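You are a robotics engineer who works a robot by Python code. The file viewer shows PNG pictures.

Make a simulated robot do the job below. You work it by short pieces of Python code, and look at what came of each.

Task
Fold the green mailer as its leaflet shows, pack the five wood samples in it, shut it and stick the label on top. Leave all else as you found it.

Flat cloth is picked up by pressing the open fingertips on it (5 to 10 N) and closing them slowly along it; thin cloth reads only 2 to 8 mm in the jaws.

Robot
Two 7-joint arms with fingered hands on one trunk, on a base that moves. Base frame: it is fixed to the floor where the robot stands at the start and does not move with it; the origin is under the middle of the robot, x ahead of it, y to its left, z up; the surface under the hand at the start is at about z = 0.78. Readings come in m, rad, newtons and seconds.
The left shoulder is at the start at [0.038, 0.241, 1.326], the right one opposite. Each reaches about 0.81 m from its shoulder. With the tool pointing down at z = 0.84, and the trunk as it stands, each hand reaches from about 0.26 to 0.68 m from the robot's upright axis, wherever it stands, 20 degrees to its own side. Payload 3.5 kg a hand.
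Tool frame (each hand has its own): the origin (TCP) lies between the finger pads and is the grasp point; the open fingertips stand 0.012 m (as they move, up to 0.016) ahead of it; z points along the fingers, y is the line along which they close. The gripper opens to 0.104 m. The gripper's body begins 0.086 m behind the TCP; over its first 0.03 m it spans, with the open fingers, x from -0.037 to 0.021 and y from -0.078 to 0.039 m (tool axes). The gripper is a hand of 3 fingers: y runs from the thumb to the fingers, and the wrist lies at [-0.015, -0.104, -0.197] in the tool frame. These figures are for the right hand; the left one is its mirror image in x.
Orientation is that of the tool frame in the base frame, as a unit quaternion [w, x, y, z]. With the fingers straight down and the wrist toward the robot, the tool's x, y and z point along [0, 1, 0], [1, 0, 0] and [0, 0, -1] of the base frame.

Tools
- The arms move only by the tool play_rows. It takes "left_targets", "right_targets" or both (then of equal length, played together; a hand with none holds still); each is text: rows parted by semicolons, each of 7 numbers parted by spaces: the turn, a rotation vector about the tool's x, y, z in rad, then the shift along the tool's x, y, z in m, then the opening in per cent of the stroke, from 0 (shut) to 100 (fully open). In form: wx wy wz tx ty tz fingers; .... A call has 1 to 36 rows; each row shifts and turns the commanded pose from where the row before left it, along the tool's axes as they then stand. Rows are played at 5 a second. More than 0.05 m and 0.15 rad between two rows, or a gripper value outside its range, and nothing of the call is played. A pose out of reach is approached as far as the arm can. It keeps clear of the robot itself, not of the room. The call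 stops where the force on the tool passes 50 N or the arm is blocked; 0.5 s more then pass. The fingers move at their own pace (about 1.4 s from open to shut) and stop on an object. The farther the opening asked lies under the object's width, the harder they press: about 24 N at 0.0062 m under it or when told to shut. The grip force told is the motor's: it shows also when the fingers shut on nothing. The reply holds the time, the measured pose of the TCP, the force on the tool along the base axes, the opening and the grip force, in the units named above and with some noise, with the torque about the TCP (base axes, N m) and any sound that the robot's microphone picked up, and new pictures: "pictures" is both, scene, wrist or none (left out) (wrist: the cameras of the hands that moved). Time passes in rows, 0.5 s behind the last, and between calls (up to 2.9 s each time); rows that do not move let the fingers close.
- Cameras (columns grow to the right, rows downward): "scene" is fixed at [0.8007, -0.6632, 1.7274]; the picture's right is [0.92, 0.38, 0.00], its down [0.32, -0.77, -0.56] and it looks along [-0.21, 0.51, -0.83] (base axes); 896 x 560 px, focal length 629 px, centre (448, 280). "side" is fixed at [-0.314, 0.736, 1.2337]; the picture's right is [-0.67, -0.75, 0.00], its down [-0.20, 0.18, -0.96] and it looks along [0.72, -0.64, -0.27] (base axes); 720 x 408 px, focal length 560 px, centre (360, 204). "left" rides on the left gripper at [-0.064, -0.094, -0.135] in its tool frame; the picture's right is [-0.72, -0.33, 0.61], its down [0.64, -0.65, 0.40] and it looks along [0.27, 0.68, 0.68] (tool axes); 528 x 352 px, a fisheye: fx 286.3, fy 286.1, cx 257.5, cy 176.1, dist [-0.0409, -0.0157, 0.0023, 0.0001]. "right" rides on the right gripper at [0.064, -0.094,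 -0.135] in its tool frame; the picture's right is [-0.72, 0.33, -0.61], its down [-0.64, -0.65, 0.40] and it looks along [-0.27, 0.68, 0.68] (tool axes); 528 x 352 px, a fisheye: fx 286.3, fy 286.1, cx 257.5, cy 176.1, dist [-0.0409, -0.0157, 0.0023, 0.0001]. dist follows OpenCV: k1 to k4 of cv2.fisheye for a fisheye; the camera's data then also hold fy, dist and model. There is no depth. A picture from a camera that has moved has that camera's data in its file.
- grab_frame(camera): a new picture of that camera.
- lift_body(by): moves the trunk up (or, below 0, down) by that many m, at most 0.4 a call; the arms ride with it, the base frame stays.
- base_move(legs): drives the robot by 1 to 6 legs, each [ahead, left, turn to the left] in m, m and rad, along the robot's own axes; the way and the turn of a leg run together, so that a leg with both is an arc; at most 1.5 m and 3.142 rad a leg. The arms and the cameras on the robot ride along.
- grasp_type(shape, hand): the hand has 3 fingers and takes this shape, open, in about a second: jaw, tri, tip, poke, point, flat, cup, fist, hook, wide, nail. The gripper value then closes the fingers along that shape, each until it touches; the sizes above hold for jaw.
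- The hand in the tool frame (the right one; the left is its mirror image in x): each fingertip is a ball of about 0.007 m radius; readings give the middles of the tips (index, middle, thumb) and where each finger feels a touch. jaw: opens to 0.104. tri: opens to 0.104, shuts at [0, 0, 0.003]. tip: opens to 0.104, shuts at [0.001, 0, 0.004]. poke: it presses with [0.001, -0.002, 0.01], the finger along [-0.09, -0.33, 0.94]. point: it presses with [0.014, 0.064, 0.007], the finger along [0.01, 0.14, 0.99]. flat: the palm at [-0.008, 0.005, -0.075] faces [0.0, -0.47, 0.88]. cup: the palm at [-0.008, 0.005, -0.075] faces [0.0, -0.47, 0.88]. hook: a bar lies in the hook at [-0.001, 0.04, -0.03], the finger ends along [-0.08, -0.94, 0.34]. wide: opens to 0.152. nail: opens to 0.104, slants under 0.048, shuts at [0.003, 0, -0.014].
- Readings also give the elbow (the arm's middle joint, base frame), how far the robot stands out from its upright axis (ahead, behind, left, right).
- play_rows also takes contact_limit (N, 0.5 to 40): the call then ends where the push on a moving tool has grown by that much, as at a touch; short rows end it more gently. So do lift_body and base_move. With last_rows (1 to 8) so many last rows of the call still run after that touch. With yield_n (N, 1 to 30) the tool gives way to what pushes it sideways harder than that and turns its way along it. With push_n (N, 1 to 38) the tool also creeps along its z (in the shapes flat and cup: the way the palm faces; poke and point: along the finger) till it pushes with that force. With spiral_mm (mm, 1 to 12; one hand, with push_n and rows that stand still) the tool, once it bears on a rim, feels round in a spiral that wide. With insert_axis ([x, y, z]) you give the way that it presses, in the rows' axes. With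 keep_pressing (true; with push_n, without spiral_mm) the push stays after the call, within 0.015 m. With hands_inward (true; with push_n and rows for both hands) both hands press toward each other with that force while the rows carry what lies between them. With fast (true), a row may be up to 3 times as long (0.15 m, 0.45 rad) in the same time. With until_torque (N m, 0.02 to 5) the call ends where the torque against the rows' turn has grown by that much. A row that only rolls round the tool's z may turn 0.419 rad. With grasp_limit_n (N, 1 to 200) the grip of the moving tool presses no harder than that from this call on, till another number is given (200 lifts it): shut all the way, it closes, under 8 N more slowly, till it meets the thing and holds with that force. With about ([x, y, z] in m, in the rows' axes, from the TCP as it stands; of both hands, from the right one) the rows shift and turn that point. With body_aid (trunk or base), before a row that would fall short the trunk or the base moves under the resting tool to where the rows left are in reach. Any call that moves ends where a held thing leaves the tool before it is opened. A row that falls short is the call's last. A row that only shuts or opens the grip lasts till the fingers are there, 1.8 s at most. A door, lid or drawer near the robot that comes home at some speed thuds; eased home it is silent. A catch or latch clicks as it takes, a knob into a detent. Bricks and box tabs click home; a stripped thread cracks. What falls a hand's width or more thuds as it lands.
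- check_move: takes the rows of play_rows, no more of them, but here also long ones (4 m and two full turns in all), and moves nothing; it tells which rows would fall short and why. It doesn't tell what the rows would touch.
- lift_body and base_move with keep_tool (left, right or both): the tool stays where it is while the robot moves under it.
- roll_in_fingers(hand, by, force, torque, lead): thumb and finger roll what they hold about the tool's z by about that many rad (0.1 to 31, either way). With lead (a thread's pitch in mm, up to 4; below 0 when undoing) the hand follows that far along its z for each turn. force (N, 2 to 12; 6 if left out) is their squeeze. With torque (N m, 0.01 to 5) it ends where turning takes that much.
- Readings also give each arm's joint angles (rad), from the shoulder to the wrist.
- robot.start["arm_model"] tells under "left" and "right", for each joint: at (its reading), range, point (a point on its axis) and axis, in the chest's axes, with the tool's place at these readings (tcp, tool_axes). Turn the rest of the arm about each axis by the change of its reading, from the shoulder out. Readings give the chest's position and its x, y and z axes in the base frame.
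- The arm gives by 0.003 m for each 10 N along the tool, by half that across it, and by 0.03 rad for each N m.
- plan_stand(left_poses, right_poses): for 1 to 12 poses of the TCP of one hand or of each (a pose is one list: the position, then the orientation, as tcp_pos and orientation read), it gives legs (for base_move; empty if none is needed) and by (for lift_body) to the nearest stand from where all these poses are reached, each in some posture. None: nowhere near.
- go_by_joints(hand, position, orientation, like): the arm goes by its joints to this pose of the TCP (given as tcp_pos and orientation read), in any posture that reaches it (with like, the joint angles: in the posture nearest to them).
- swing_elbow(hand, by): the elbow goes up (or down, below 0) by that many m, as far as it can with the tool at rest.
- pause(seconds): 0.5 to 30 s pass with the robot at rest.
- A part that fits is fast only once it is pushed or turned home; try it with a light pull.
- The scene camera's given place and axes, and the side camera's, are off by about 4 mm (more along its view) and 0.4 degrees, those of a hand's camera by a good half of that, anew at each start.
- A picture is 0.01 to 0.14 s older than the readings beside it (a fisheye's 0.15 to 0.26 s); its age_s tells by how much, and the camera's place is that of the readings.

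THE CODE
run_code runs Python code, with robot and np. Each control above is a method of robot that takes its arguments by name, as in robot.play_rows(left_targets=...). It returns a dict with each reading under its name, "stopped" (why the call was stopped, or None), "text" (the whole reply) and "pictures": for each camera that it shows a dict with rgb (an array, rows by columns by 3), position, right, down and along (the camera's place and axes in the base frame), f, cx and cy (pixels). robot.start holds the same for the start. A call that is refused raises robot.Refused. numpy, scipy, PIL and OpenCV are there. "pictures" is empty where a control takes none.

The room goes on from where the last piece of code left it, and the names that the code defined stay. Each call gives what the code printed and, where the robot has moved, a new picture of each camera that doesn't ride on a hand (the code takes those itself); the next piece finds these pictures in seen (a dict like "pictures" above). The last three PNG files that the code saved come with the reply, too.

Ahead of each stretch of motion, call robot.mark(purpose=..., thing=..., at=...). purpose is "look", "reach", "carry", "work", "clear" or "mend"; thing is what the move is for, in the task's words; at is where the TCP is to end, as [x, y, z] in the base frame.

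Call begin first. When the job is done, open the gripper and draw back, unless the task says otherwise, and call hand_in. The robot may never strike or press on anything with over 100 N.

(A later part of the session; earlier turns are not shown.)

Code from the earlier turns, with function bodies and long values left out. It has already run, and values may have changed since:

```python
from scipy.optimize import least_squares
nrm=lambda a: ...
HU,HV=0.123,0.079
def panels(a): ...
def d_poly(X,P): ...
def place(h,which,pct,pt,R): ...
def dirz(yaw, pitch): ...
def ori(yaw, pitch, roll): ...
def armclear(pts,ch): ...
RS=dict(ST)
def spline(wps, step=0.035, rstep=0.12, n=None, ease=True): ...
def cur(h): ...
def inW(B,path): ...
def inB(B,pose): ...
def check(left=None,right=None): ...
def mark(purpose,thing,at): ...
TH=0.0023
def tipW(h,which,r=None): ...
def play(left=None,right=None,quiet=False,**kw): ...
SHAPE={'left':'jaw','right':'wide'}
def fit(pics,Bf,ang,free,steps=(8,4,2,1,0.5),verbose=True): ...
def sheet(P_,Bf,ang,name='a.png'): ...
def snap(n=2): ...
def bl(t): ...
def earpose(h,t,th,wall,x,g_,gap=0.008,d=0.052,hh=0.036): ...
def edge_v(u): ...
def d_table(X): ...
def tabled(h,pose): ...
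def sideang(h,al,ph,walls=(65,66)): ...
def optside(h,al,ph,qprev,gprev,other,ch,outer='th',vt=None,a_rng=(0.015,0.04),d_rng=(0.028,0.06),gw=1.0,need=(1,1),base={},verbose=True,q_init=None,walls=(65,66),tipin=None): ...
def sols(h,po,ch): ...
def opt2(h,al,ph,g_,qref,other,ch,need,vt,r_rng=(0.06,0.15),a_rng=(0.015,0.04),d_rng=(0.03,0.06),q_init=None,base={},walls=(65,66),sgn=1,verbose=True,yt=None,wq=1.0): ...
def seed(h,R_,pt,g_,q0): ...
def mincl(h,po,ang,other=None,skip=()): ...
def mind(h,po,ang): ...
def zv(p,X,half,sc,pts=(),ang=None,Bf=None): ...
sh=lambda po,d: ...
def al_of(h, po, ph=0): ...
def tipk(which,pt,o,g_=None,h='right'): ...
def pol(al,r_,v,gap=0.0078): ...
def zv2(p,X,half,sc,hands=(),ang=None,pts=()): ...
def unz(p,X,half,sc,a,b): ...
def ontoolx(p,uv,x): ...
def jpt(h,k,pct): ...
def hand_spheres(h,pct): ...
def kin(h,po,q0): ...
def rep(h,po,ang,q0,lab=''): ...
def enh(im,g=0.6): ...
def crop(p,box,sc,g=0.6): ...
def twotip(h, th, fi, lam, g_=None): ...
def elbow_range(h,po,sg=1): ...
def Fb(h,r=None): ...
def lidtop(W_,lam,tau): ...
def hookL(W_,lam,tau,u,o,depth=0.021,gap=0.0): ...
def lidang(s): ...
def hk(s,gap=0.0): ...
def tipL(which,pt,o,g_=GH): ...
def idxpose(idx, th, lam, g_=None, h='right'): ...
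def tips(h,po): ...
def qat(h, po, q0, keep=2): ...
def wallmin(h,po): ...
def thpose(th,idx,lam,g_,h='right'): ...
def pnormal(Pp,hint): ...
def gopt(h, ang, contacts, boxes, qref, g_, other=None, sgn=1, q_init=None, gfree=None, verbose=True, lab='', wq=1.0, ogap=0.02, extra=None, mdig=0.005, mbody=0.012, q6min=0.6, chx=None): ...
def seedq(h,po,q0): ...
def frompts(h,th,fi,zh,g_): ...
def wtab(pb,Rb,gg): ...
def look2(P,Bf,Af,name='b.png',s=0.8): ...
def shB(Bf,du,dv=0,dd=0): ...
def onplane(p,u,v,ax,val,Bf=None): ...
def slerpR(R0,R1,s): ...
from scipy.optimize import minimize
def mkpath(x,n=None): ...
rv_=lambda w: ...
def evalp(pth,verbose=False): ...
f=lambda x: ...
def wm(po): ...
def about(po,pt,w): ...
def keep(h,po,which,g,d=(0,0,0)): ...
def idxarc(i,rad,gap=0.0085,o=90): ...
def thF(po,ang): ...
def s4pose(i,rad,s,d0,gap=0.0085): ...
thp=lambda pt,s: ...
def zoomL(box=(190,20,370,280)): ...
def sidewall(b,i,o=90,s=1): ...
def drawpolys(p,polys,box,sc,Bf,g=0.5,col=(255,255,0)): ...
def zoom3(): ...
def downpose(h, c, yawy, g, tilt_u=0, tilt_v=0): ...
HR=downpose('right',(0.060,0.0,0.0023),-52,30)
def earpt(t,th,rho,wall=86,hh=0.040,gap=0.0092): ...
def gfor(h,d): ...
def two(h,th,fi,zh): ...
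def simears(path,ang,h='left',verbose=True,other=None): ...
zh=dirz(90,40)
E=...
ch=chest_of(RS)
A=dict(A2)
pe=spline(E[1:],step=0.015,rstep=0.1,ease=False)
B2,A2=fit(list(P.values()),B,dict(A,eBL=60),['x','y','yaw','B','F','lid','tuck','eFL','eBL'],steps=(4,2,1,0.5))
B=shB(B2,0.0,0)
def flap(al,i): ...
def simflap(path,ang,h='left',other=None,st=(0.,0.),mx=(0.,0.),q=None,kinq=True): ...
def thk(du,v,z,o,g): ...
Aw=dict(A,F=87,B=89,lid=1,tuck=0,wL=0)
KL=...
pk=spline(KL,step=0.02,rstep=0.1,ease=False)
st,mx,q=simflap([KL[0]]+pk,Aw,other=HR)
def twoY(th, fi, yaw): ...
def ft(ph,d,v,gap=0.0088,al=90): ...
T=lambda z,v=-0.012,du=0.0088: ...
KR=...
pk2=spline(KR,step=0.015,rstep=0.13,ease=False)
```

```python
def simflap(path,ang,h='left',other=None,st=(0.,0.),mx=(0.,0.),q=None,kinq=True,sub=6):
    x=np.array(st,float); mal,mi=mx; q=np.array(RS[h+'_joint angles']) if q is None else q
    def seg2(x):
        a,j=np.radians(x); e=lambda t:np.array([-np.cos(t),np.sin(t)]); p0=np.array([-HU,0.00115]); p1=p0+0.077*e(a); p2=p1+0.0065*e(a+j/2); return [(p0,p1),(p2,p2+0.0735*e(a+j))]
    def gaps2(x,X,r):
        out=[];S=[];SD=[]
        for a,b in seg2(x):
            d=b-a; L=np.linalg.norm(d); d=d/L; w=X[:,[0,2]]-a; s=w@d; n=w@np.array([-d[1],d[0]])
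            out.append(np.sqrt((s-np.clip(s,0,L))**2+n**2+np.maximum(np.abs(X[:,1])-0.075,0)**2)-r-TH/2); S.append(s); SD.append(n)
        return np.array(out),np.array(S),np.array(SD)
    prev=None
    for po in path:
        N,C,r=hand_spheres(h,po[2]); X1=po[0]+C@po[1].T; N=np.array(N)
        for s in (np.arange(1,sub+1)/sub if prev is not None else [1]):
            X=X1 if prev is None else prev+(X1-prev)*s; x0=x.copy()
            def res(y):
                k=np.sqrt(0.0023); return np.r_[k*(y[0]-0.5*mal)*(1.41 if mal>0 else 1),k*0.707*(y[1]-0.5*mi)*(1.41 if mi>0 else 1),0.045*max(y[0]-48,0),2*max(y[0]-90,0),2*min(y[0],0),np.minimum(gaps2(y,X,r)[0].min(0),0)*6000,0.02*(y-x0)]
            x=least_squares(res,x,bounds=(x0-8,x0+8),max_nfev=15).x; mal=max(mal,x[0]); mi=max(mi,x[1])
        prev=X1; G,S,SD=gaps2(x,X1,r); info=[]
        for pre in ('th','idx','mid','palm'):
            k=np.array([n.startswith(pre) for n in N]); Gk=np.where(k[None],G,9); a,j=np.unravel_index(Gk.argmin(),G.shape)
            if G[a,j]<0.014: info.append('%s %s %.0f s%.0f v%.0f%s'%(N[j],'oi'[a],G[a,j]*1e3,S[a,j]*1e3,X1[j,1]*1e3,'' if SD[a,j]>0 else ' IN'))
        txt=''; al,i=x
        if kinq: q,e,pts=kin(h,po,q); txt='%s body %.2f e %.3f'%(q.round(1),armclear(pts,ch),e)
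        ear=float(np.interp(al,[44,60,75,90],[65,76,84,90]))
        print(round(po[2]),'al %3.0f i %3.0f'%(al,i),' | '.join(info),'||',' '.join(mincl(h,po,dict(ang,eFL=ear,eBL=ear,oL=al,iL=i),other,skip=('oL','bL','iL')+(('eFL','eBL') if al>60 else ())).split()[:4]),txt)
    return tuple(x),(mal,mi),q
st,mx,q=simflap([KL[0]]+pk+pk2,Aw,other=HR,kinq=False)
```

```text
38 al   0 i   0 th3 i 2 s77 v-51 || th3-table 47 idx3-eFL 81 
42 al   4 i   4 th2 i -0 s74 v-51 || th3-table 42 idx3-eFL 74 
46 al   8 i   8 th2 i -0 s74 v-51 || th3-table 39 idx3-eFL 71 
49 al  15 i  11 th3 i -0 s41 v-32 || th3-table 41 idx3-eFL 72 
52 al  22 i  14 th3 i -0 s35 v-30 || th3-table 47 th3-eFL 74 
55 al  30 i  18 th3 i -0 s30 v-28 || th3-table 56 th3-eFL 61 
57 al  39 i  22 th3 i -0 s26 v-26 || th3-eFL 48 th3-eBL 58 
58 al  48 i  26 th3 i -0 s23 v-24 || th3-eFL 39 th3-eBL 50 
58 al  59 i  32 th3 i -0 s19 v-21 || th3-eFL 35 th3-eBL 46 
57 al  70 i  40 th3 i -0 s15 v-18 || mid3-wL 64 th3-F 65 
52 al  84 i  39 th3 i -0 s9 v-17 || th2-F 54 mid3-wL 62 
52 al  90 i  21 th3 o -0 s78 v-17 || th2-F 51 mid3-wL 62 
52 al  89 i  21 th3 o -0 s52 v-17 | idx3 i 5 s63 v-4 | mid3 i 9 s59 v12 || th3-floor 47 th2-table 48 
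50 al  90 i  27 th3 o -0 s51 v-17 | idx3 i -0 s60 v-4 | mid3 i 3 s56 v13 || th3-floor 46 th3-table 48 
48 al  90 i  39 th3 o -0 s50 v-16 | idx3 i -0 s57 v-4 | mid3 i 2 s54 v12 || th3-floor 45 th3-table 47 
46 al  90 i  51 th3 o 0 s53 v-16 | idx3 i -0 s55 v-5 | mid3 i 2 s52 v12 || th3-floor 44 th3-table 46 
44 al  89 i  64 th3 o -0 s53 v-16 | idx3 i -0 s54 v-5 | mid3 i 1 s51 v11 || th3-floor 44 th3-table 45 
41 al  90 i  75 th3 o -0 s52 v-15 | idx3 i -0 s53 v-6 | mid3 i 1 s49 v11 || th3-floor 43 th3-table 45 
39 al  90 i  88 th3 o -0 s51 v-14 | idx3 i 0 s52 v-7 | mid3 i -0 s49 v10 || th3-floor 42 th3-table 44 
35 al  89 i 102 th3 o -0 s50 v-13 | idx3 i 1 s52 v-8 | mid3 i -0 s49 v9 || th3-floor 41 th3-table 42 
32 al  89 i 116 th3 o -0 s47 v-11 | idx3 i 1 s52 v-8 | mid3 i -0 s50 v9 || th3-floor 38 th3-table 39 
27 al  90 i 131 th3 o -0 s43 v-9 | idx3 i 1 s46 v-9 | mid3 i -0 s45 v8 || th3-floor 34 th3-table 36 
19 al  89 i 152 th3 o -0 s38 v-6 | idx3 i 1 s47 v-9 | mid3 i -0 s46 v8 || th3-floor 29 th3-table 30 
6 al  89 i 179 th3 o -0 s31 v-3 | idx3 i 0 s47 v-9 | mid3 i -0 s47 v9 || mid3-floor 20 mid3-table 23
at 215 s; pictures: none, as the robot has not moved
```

```python
cL=inB(B,cur('left'))
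Eend=two('left',(-0.083,-0.031,0.042),(-0.089,0.031,0.040),zh)
pe2=spline([cL]+E[4:8]+[Eend],step=0.015,rstep=0.1,ease=False)+[Eend,Eend]
Kpre=thk(0.178,-0.042,-0.012,(70,20,0),38)
mid1=(np.array([-0.175,-0.002,0.052]),slerpR(Eend[1],Kpre[1],0.10),32); mid2=(np.array([-0.262,-0.02,0.062]),slerpR(Eend[1],Kpre[1],0.62),36)
mid3=(Kpre[0]+[-0.008,0.003,0.026],slerpR(Eend[1],Kpre[1],0.93),38)
pb=spline([Eend,mid1,mid2,mid3,Kpre],step=0.035,rstep=0.13); print(len(pe2),len(pb))
simears(pe[:4]+pe2+pb,dict(A,F=87,B=89),other=HR)
check(left=inW(B,pe2+pb))
```

```text
12 16
[-0.188  0.003  0.029] 100 eFL   0 th3  20 r100 | eBL  12 idx2   1 r71 | mid3-oL 20 mid3-table 21 mid3-bL 28 | body 0.12 q7 2.25 e 0.000
[-0.187 -0.011  0.029] 99 eFL   0 th3  18 r102 | eBL  26 idx3   1 r48 | mid3-oL 19 mid3-table 21 mid3-bL 29 | body 0.11 q7 2.24 e 0.000
[-0.184 -0.025  0.029] 98 eFL   0 th2  14 r100 | eBL  42 idx3   0 r49 | mid3-oL 19 mid3-table 21 mid3-bL 31 | body 0.10 q7 2.23 e 0.000
[-0.176 -0.038  0.032] 92 eFL   0 th2   9 r93 | eBL  62 idx3   1 r57 | mid3-oL 21 mid3-table 23 mid3-bL 38 | body 0.08 q7 2.24 e 0.000
[-0.17  -0.035  0.036] 84 eFL   2 th2   0 r81 | eBL  64 idx3   1 r58 | mid3-oL 21 mid3-table 23 mid3-bL 38 | body 0.07 q7 2.28 e 0.000
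[-0.167 -0.028  0.039] 73 eFL  10 th2   1 r78 | eBL  66 idx3   2 r58 | mid3-oL 20 mid3-table 23 th3-bL 37 | body 0.06 q7 2.30 e 0.000
[-0.166 -0.018  0.042] 60 eFL  22 th3   1 r52 | eBL  64 idx3   0 r57 | mid3-oL 21 mid3-table 24 mid3-bL 39 | body 0.07 q7 2.37 e 0.000
[-0.164 -0.007  0.044] 47 eFL  44 th3   1 r54 | eBL  62 idx3   0 r56 | mid3-oL 23 mid3-table 25 mid3-bL 39 | body 0.07 q7 2.38 e 0.000
[-0.158  0.     0.044] 34 eFL  62 th3   1 r60 | eBL  66 idx3   1 r55 | mid3-oL 23 mid3-table 26 mid3-floor 40 | body 0.07 q7 2.46 e 0.000
[-0.145  0.001  0.044] 32 eFL  76 th3   1 r54 | eBL  80 idx3   1 r51 | mid3-oL 23 mid3-table 26 mid3-floor 31 | body 0.07 q7 2.46 e 0.000
[-0.13   0.001  0.044] 31 eFL  94 th3   0 r49 | eBL  96 idx3   0 r50 | mid3-oL 23 mid3-floor 24 mid3-table 26 | body 0.07 q7 2.45 e 0.000
[-0.116  0.001  0.044] 31 eFL 112 th3   1 r51 | eBL 112 idx3   0 r51 | mid3-floor 23 mid3-oL 24 mid3-table 26 | body 0.07 q7 2.51 e 0.000
[-0.102  0.001  0.044] 31 eFL 126 th3   2 r56 | eBL 126 idx3   1 r56 | mid3-floor 23 mid2-B 24 mid3-table 26 | body 0.07 q7 2.51 e 0.000
[-0.088  0.001  0.044] 31 eFL 136 th3   1 r64 | eBL 136 idx2   0 r50 | mid1-B 20 mid3-floor 23 th1-F 23 | body 0.07 q7 2.50 e 0.000
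[-0.088  0.001  0.044] 31 eFL 136 th3   1 r64 | eBL 136 idx2   0 r50 | mid1-B 20 mid3-floor 23 th1-F 23 | body 0.07 q7 2.50 e 0.000
[-0.088  0.001  0.044] 31 eFL 136 th3   1 r64 | eBL 136 idx2   0 r50 | mid1-B 20 mid3-floor 23 th1-F 23 | body 0.07 q7 2.50 e 0.000
[-0.111  0.     0.046] 31 eFL 118 th3   2 r52 | eBL 118 idx3   1 r53 | mid3-floor 26 mid3-oL 27 mid2-B 27 | body 0.07 q7 2.51 e 0.000
[-0.134 -0.     0.048] 31 eFL  90 th3   1 r49 | eBL  92 idx3   1 r50 | mid3-oL 29 mid3-floor 32 mid3-table 32 | body 0.06 q7 2.46 e 0.000
[-0.157 -0.001  0.05 ] 32 eFL  68 th3   5 r59 | eBL  68 idx3   2 r58 | mid3-oL 33 mid3-table 35 idx2-wL 43 | body 0.05 q7 2.48 e 0.000
[-0.177 -0.002  0.052] 32 eFL  68 th3  24 r72 | eBL  68 idx3  19 r70 | th3-oL 36 th3-table 38 mid3-bL 40 | body 0.05 q7 2.49 e 0.000
[-0.194 -0.004  0.054] 33 eFL  68 th3  41 r86 | eBL  68 idx3  33 r82 | th3-oL 34 th3-bL 35 th3-iL 37 | body 0.04 q7 2.52 e 0.000
[-0.21  -0.006  0.056] 33 eFL  68 idx3  55 r132 | eBL  68 idx3  45 r96 | th3-bL 33 th3-iL 33 th3-oL 33 | body 0.04 q7 2.52 e 0.000
[-0.224 -0.009  0.058] 34 eFL  68 idx3  64 r135 | eBL  68 idx3  58 r109 | th3-iL 31 th3-bL 34 th3-oL 37 | body 0.05 q7 2.48 e 0.000
[-0.238 -0.012  0.06 ] 35 eFL  68 idx3  74 r139 | eBL  68 idx3  70 r122 | th3-iL 29 th3-bL 41 th3-oL 45 | body 0.06 q7 2.50 e 0.000
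[-0.25  -0.016  0.062] 35 eFL  68 idx3  83 r143 | eBL  68 idx3  82 r135 | th3-iL 26 th3-bL 50 th3-table 54 | body 0.07 q7 2.68 e 0.000
[-0.262 -0.02   0.062] 36 eFL  68 idx3  93 r148 | eBL  68 idx3  93 r148 | th3-iL 24 th3-table 58 th3-bL 60 | body 0.09 q7 2.75 e 0.000
[-0.274 -0.024  0.061] 37 eFL  68 idx3 104 r154 | eBL  68 idx3 106 r161 | th3-iL 21 th3-table 63 th3-bL 71 | body 0.11 q7 2.77 e 0.000
[-0.286 -0.028  0.059] 37 eFL  68 idx3 115 r160 | eBL  68 idx3 118 r175 | th3-iL 19 th3-table 67 th3-bL 82 | body 0.12 q7 2.76 e 0.000
[-0.295 -0.032  0.056] 37 eFL  68 idx3 122 r165 | eBL  68 idx3 126 r185 | th3-iL 21 th3-table 71 th3-bL 90 | body 0.14 q7 2.75 e 0.000
[-0.299 -0.035  0.052] 38 eFL  68 idx3 126 r166 | eBL  68 idx3 131 r192 | th3-iL 23 th3-table 72 th3-bL 94 | body 0.15 q7 2.73 e 0.000
[-0.299 -0.037  0.045] 38 eFL  68 idx3 126 r164 | eBL  68 idx3 131 r195 | th3-iL 20 th3-table 70 th3-bL 93 | body 0.16 q7 2.72 e 0.000
[-0.292 -0.039  0.024] 38 eFL  68 idx3 119 r156 | eBL  68 mid3 125 r186 | th3-iL 17 mid3-table 64 idx3-bL 78 | body 0.17 q7 2.73 e 0.000
every row is in reach
left fingertips at the last pose, as now bent (base frame): [[0.263, -0.114, 0.882], [0.275, -0.102, 0.879], [0.226, -0.076, 0.733]]
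at 215 s; pictures: scene, side
```

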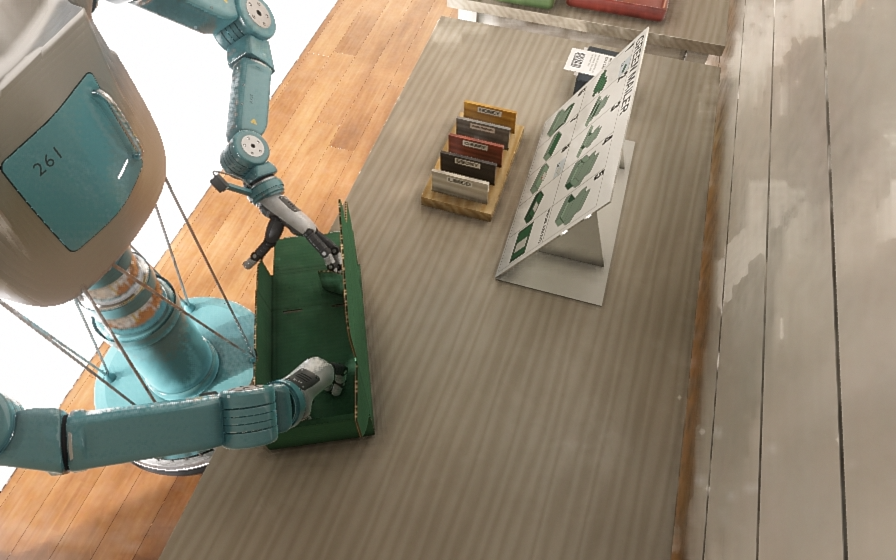

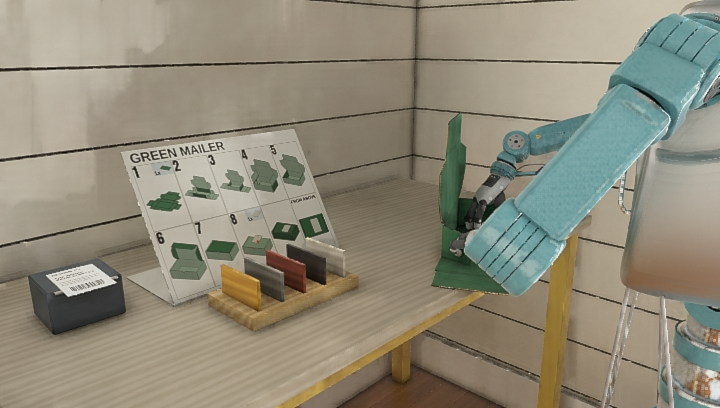

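```python
mark('work','left ears of the mailer',B.W(Eend[0]))
r=play(left=inW(B,pe2[:-2]))
print(Fb('left'),Fb('right'))
P=snap(3)
B2,A2=fit(list(P.values()),B,dict(A,eBL=132,eFL=132),['x','y','yaw','B','F','lid','tuck'],steps=(4,2,1,0.5))
sheet(P,B2,A2)
for h in ('left','right'): print(h,[B2.B(tipW(h,k)).round(4) for k in ('idx','mid','th')])
```

```text
t 217.6 stopped: None
  left p [ 0.386  -0.2512  0.8256] dcmd mm [-6.2  1.9  1.5] drot [-0.006  0.012 -0.031] F [-12.3, 11.1, 5.8] T [-0.28, 0.45, -1.19] w 0.0887 8.4
     q [0.534, 0.365, -1.203, 1.813, -0.356, -1.037, 2.234] elbow [0.0741, 0.0683, 0.9547] wall 0.93
  right p [ 0.4699 -0.3829  0.7953] dcmd mm [ 4.8 -0.7 11.2] drot [ 0.001 -0.016 -0.003] F [5.4, -6.0, 18.2] T [-0.2, 0.05, 0.07] w 0.0466 0.1
     q [1.143, 0.613, -1.393, 1.171, -1.354, 0.848, 2.077] elbow [0.2501, -0.6338, 1.0852] wall 0.22
  * left_touch : [[-0.0093, 0.029, 0.0108], None, [0.0032, -0.0807, -0.0037]]
     rel [array([-5.3,  1.7,  7.3]), None, array([-3.6, -6.6,  3.6])]
  * right_touch : [[0.009, 0.0286, 0.0112], None, [0.0015, -0.0379, 0.0125]]
     rel [array([3.4, 0.3, 7.5]), None, array([ 3.6, -3.7,  9.7])]
[-15.8  -4.9   5.8] [ 7.9  1.6 18.2]
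fit [ 0.4497 -0.348 ] 34.8 shift mm 23.25 1.5 {'B': 90.5, 'wR': 5.0, 'F': 91.5, 'eFR': 92, 'eBR': 91, 'oR': 90, 'iR': 180, 'lid': -0.8, 'tuck': -0.5, 'wL': -1, 'eBL': 132, 'eFL': 132} cost 6907
left [array([-0.1101,  0.0301,  0.0462]), array([-0.1193,  0.0301,  0.0351]), array([-0.1273, -0.071 ,  0.0467])]
right [array([0.0155, 0.0116, 0.0119]), array([0.0247, 0.0258, 0.0122]), array([ 0.0669, -0.0248,  0.0127])]
at 218 s; pictures: scene, side, a.png
```

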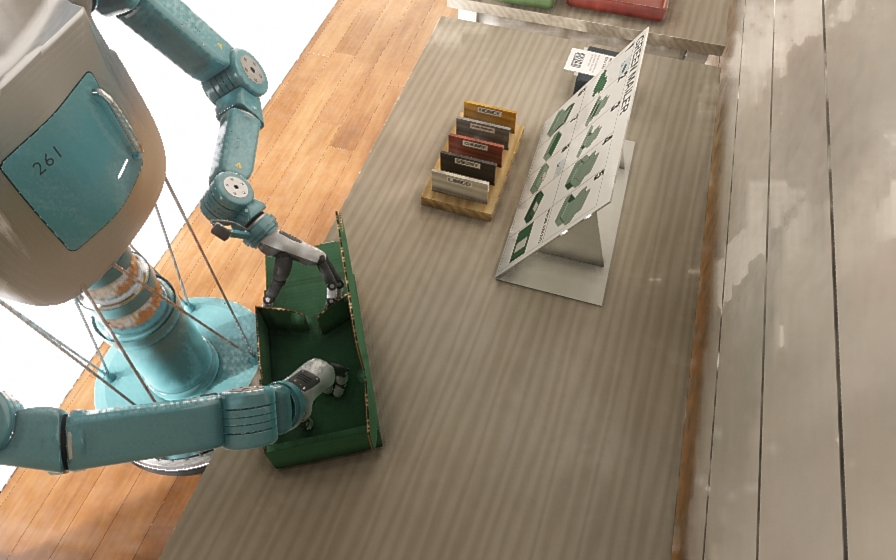

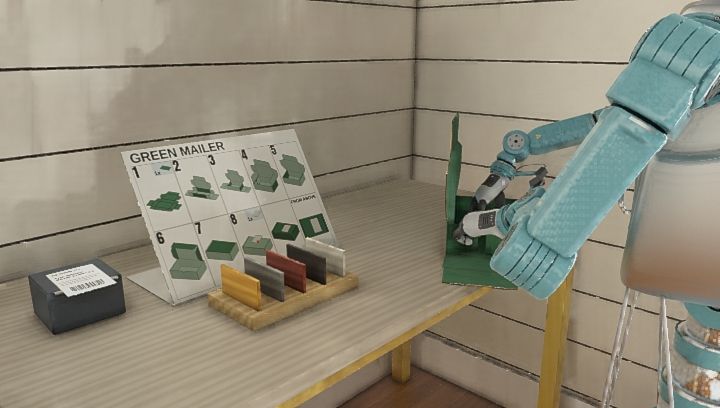

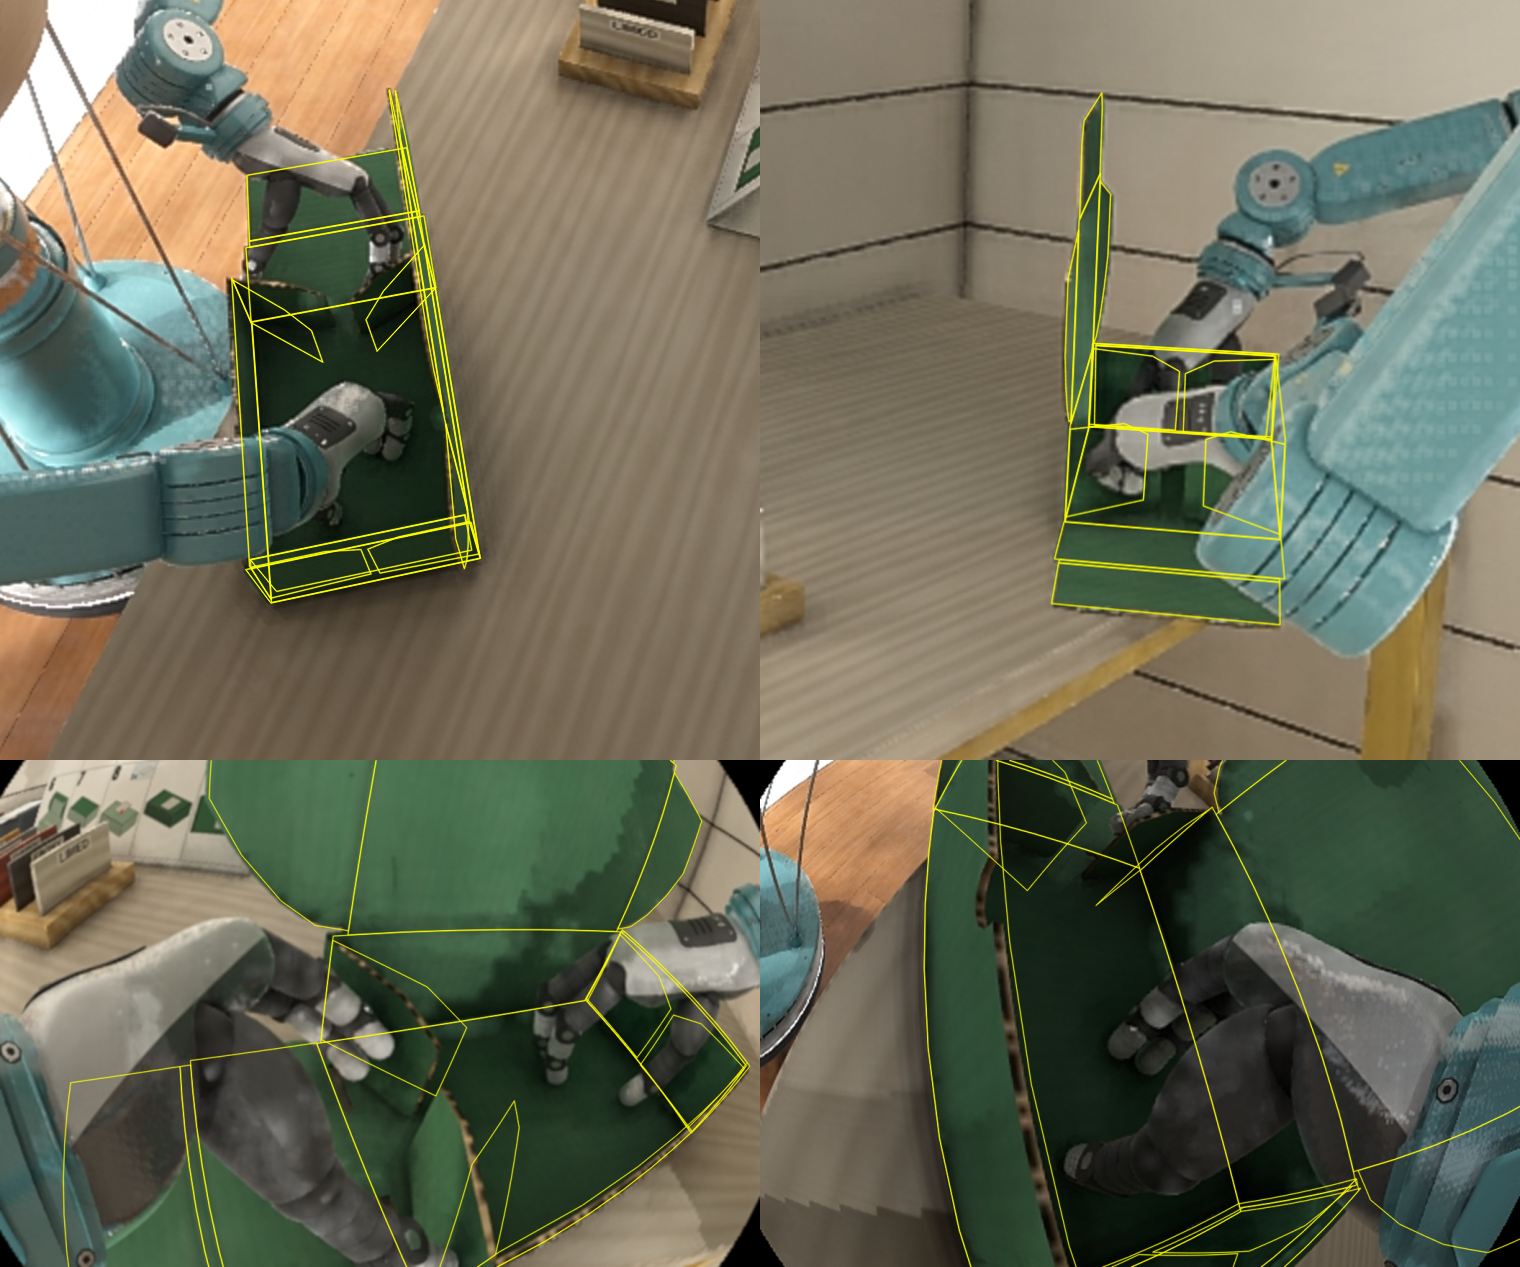

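```python
B=shB(B2,-0.001,0); A=dict(A2,F=89,B=90)
cL=inB(B,cur('left')); cR=inB(B,cur('right')); print(cL[0],tips('left',cL))
Eb=two('left',(-0.176,-0.031,0.043),(-0.176,0.031,0.041),dirz(88,42))
Eend=two('left',(-0.083,-0.031,0.042),(-0.089,0.031,0.040),dirz(88,42))
pb=spline([cL,Eb],step=0.025,rstep=0.1,ease=False)+[Eb,Eb]
q=np.array(RS['left_joint angles'])
for po in (Eb,Eend): q,e,pts=kin('left',po,q); print(q.round(2),armclear(pts,ch))
mark('mend','left ears of the mailer',B.W(Eb[0]))
r=play(left=inW(B,pb),right=inW(B,[sh(cR,(0,0,-0.001)),sh(cR,(0,0,-0.002))]))
print(Fb('left'),Fb('right'),r['left_fingertips'])
P=snap(3)
B2,A2=fit(list(P.values()),B,dict(A,eBL=58,eFL=58),['x','y','yaw','B','F','lid','tuck','eFL','eBL'],steps=(4,2,1,0.5))
sheet(P,B2,A2)
for h in ('left','right'): print(h,[B2.B(tipW(h,k)).round(4) for k in ('idx','mid','th')])
```

```text
[-0.1098  0.0069  0.0444] [array([-0.1037,  0.0371,  0.0468]), array([-0.1141,  0.0374,  0.0332]), array([-0.1073, -0.025 ,  0.042 ])]
[ 0.71  0.6  -1.5   2.01 -0.36 -1.15  2.49] 0.054468689094176626
[ 0.75  0.27 -1.46  1.72 -0.32 -1.26  2.48] 0.06619984035545357
t 219.0 stopped: stopped in row 4 (left hand): the held thing left the tool; the commanded pose is now the measured one
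  left p [ 0.3666 -0.219   0.8229] dcmd mm [ 2.2 -0.6 -1. ] drot [-0.002 -0.006 -0.002] F [0.0, 1.2, -0.5] T [0.02, -0.01, 0.0] w 0.0611 18.7
     q [0.485, 0.48, -1.204, 1.934, -0.384, -1.058, 2.255] elbow [0.0526, 0.0977, 0.959] wall 0.97
  right p [ 0.4705 -0.3816  0.796 ] dcmd mm [-1.3  1.9  2. ] drot [-0.002  0.002 -0.002] F [0.3, -0.1, 2.0] T [-0.05, 0.01, -0.04] w 0.0452 0.0
     q [1.147, 0.613, -1.393, 1.175, -1.351, 0.852, 2.086] elbow [0.2495, -0.6312, 1.0809] wall 0.22
  * right_touch : [None, None, [0.0066, -0.0317, 0.0122]]
     rel [None, None, array([ 3.2, -3.3,  9.2])]
[-1.   0.7 -0.5] [0.3 0.2 2. ] [[-0.0052, 0.0166, 0.0006], [0.0109, 0.023, 0.0024], [-0.0002, -0.0385, 0.0041]]
fit [ 0.4508 -0.3479] 34.0 shift mm 1.5 1.0 {'B': 90, 'wR': 5.0, 'F': 93, 'eFR': 92, 'eBR': 91, 'oR': 90, 'iR': 180, 'lid': -0.8, 'tuck': 1.5, 'wL': -1, 'eBL': 58, 'eFL': 84} cost 5702
left [array([-0.1502,  0.0189,  0.0467]), array([-0.1594,  0.0251,  0.0333]), array([-0.1505, -0.0363,  0.0408])]
right [array([0.0097, 0.014 , 0.0124]), array([0.0238, 0.0261, 0.0124]), array([ 0.0579, -0.024 ,  0.0131])]
at 219 s; pictures: scene, side, a.png
```

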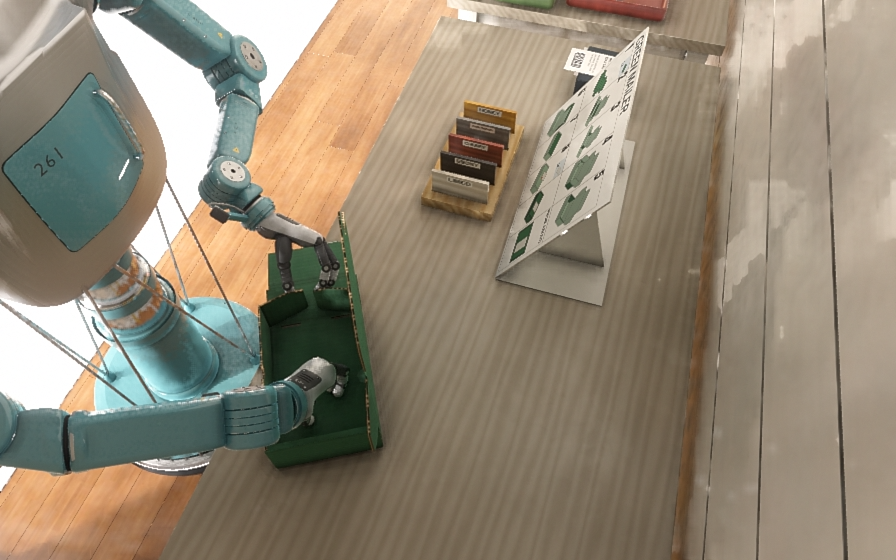

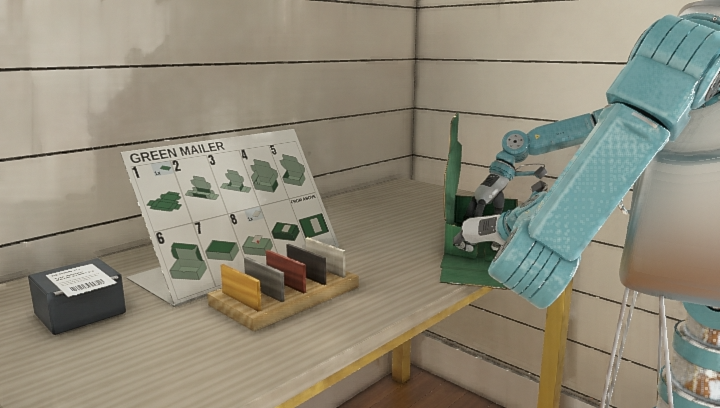

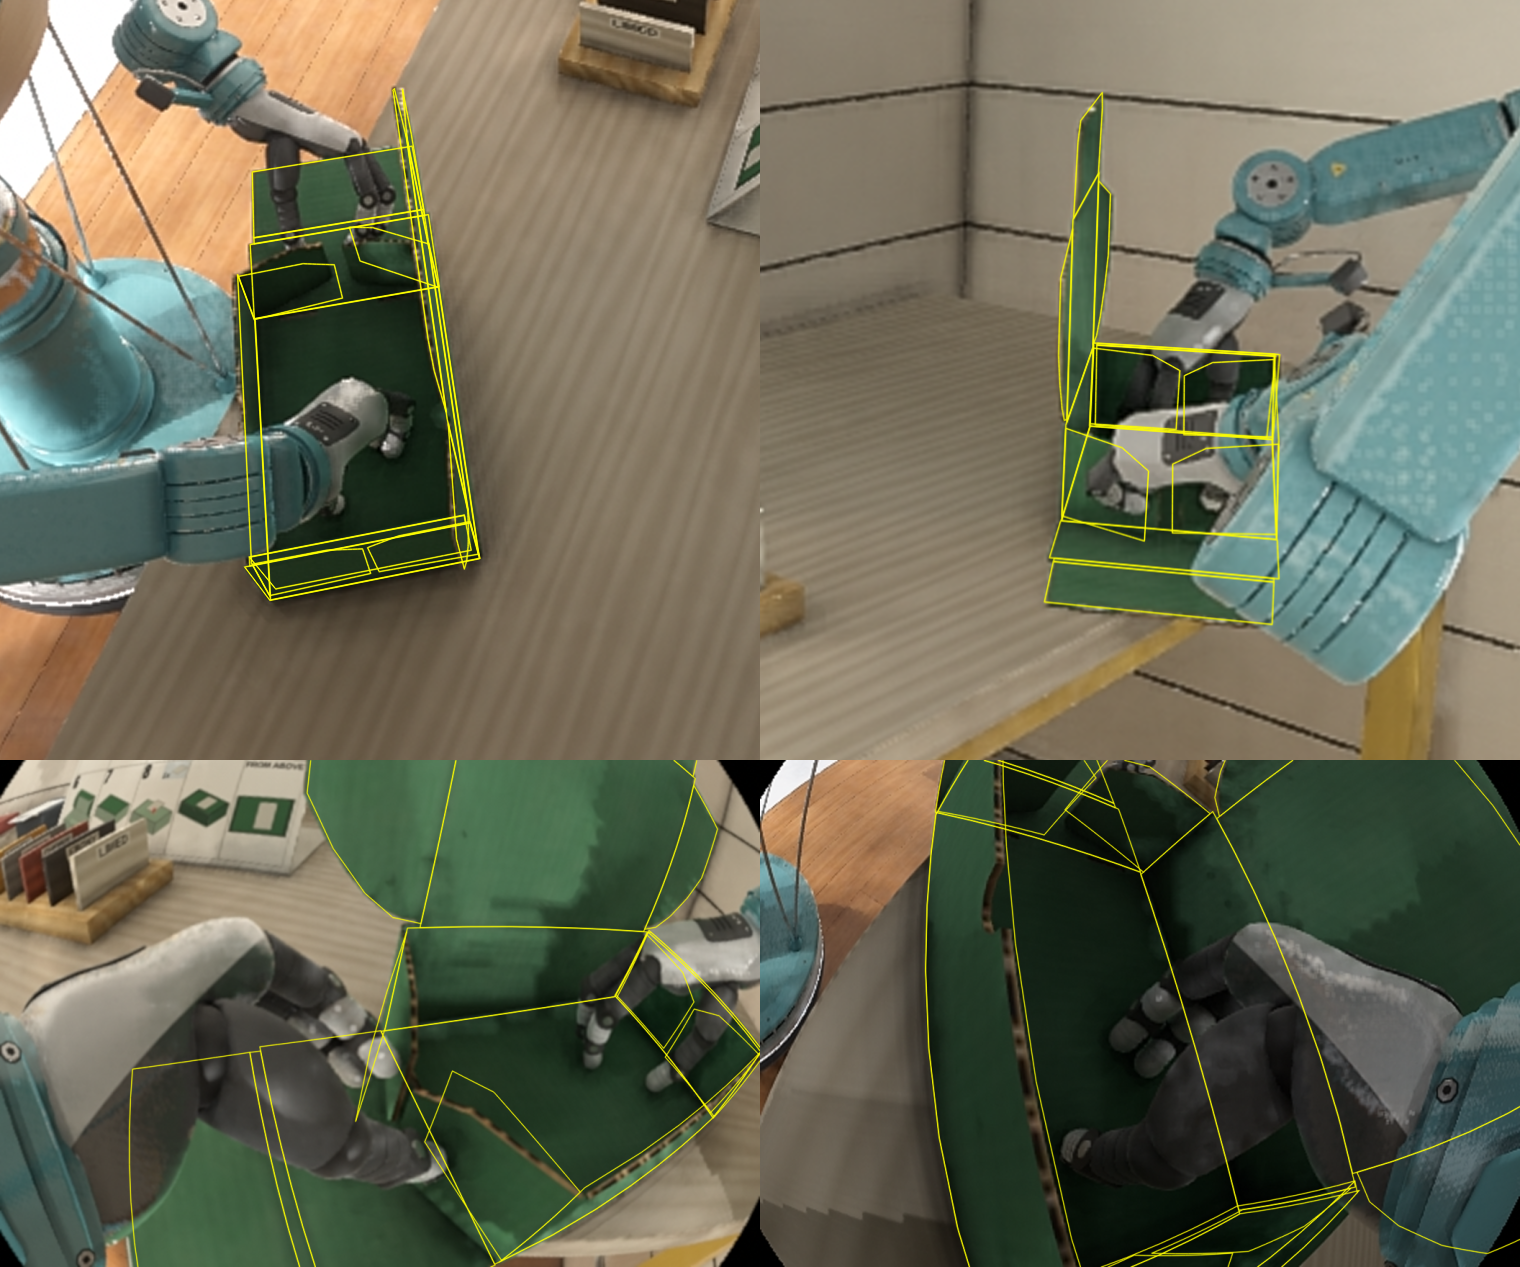

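```python
B=shB(B2,-0.001,0); A=dict(A2,F=89,B=90,eFL=70,eBL=70)
cL=inB(B,cur('left')); cR=inB(B,cur('right')); print(cL[0],cR[0],tips('right',cR))
z88=dirz(88,42); ee=lambda ut,uf,v=0.0345:two('left',(ut,-v,0.042),(uf,v,0.040),z88)
pl=[ee(-0.156,-0.160),ee(-0.156,-0.160),ee(-0.150,-0.155),ee(-0.138,-0.143),ee(-0.124,-0.129),ee(-0.110,-0.115),ee(-0.098,-0.103),ee(-0.090,-0.095),ee(-0.086,-0.091)]
print([round(p[2]) for p in pl])
pr=[sh(cR,(0,0,z)) for z in (-0.006,-0.0115,-0.0135)]
mark('work','left ears of the mailer',B.W(pl[-1][0]))
r=play(left=inW(B,pl),right=inW(B,pr))
print(Fb('left'),Fb('right'),r['left_fingertips'])
P=snap(3)
B2,A2=fit(list(P.values()),B,dict(A,eBL=133,eFL=133),['x','y','yaw','B','lid','tuck'],steps=(4,2,1,0.5))
sheet(P,B2,A2)
for h in ('left','right'): print(h,[B2.B(tipW(h,k)).round(4) for k in ('idx','mid','th')])
```

```text
[-0.1547  0.0007  0.0442] [ 0.0423 -0.0025  0.0143] [array([0.0163, 0.0124, 0.0112]), array([0.0273, 0.0255, 0.0105]), array([ 0.0659, -0.0228,  0.0108])]
[36, 36, 36, 36, 36, 36, 36, 36, 36]
t 222.4 stopped: None
  left p [ 0.3991 -0.2729  0.8242] dcmd mm [-1.3 -0.9  0.1] drot [ 0.    -0.005  0.002] F [-1.0, 0.8, 0.0] T [-0.03, -0.01, -0.04] w 0.0538 0.1
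     q [0.548, 0.244, -1.206, 1.724, -0.403, -1.127, 2.234] elbow [0.0822, 0.0332, 0.9481] wall 0.90
  right p [ 0.4726 -0.3799  0.796 ] dcmd mm [ 0.8  3.6 15.5] drot [-0.002 -0.002 -0.006] F [-4.3, -2.3, 27.3] T [-0.36, 0.27, -0.07] w 0.0476 0.1
     q [1.145, 0.6, -1.389, 1.152, -1.346, 0.852, 2.075] elbow [0.2477, -0.6293, 1.0814] wall 0.22
  * left_touch : [[-0.0099, 0.0384, 0.0072], None, [-0.0031, -0.0402, 0.0121]]
     rel [array([-3.8,  5.4,  3.7]), None, array([-1.8, -4.2,  9. ])]
  * right_touch : [[0.0097, 0.0318, 0.012], None, [0.0041, -0.0347, 0.0114]]
     rel [array([3.5, 1.9, 8.5]), None, array([ 4.8, -2.6,  8.3])]
[-1.2 -0.4  0. ] [-0.5 -4.9 27.3] [[-0.0061, 0.033, 0.0035], [0.0111, 0.0338, 0.0038], [-0.0013, -0.036, 0.0031]]
fit [ 0.4522 -0.3481] 34.4 shift mm 2.0 1.0 {'B': 90, 'wR': 5.0, 'F': 89, 'eFR': 92, 'eBR': 91, 'oR': 90, 'iR': 180, 'lid': 0.2, 'tuck': -2.5, 'wL': -1, 'eBL': 133, 'eFL': 133} cost 6152
left [array([-0.0872,  0.032 ,  0.0467]), array([-0.0985,  0.0322,  0.0337]), array([-0.087 , -0.0371,  0.0434])]
right [array([0.0114, 0.0144, 0.0129]), array([0.0229, 0.0277, 0.0124]), array([ 0.0619, -0.0222,  0.013 ])]
at 222 s; pictures: scene, side, a.png
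```

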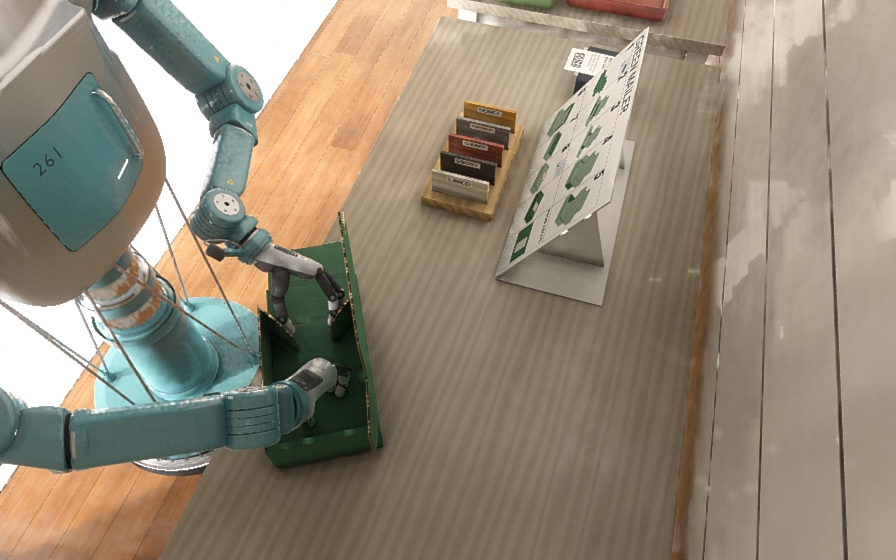

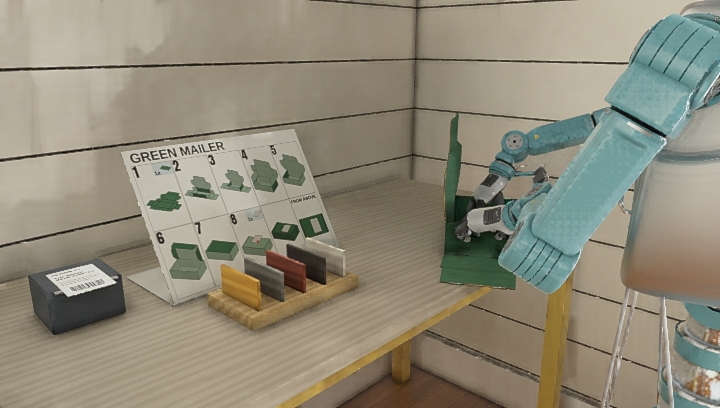

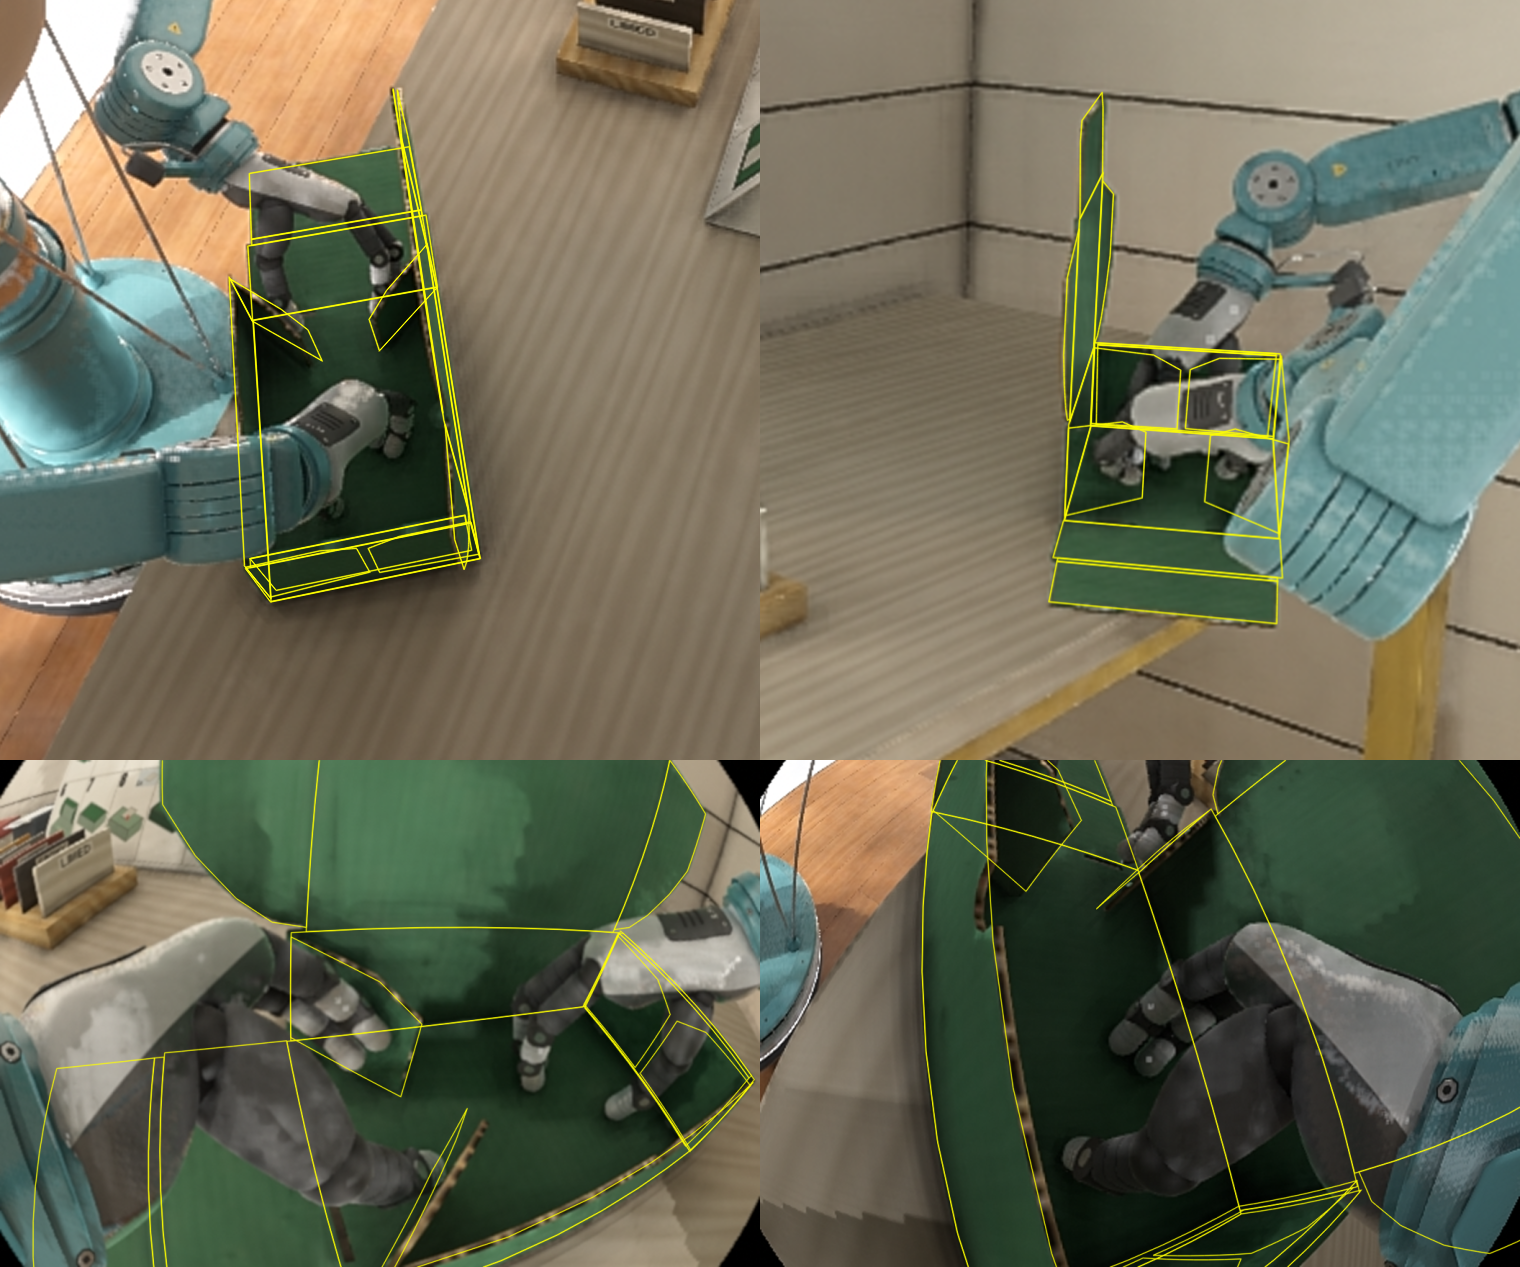

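```python
B=shB(B2,-0.001,0); A=dict(A2)
pl=[ee(-0.082,-0.085,0.040),ee(-0.078,-0.079,0.046),ee(-0.075,-0.075,0.0505)]
print([round(p[2]) for p in pl], mincl('left',pl[-1],dict(A,eFL=158,eBL=158),inB(B,cur('right'))))
r=play(left=inW(B,pl))
print(Fb('left'),Fb('right'),r['left_fingertips'])
P=snap(3)
sheet(P,B,dict(A,eBL=156,eFL=156))
for h in ('left','right'): print(h,[B.B(tipW(h,k)).round(4) for k in ('idx','mid','th')])
```

```text
[43, 51, 57] mid2-eBL -3 th3-eFL 2 mid1-B 7
t 223.5 stopped: None
  left p [ 0.408  -0.2845  0.8243] dcmd mm [-0.9 -0.5  0.5] drot [-0.003 -0.002  0.004] F [-0.3, -1.4, 0.7] T [-0.02, 0.01, 0.01] w 0.0889 0.0
     q [0.581, 0.23, -1.206, 1.681, -0.356, -1.066, 2.199] elbow [0.0981, 0.0278, 0.9524] wall 0.89
  right p [ 0.472  -0.3805  0.7948] dcmd mm [ 0.2  3.  14.3] drot [-0.006 -0.002 -0.008] F [-5.5, -3.1, 29.7] T [-0.56, 0.32, -0.12] w 0.0441 0.0
     q [1.148, 0.6, -1.391, 1.155, -1.349, 0.853, 2.084] elbow [0.2509, -0.6309, 1.0853] wall 0.22
  * left_touch : [[-0.0115, 0.0604, 0.0086], None, [-0.0033, -0.0635, 0.0088]]
     rel [array([-5.8,  5.1,  5.3]), None, array([-3.5, -7.5,  6.5])]
  * right_touch : [[0.0098, 0.0317, 0.012], None, [0.0043, -0.0348, 0.0125]]
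     rel [array([4. , 1.6, 6.4]), None, array([ 4.9, -3.6,  8.1])]
[ 1.  -1.   0.7] [-0.5 -6.3 29.7] [[-0.0057, 0.0553, 0.0033], [0.0109, 0.0513, 0.0042], [0.0002, -0.056, 0.0023]]
left [array([-0.0701,  0.0547,  0.0467]), array([-0.0805,  0.0508,  0.0337]), array([-0.0751, -0.0566,  0.0429])]
right [array([0.0128, 0.0141, 0.0095]), array([0.0241, 0.0269, 0.0111]), array([ 0.0623, -0.0225,  0.0106])]
at 224 s; pictures: scene, side, a.png
```

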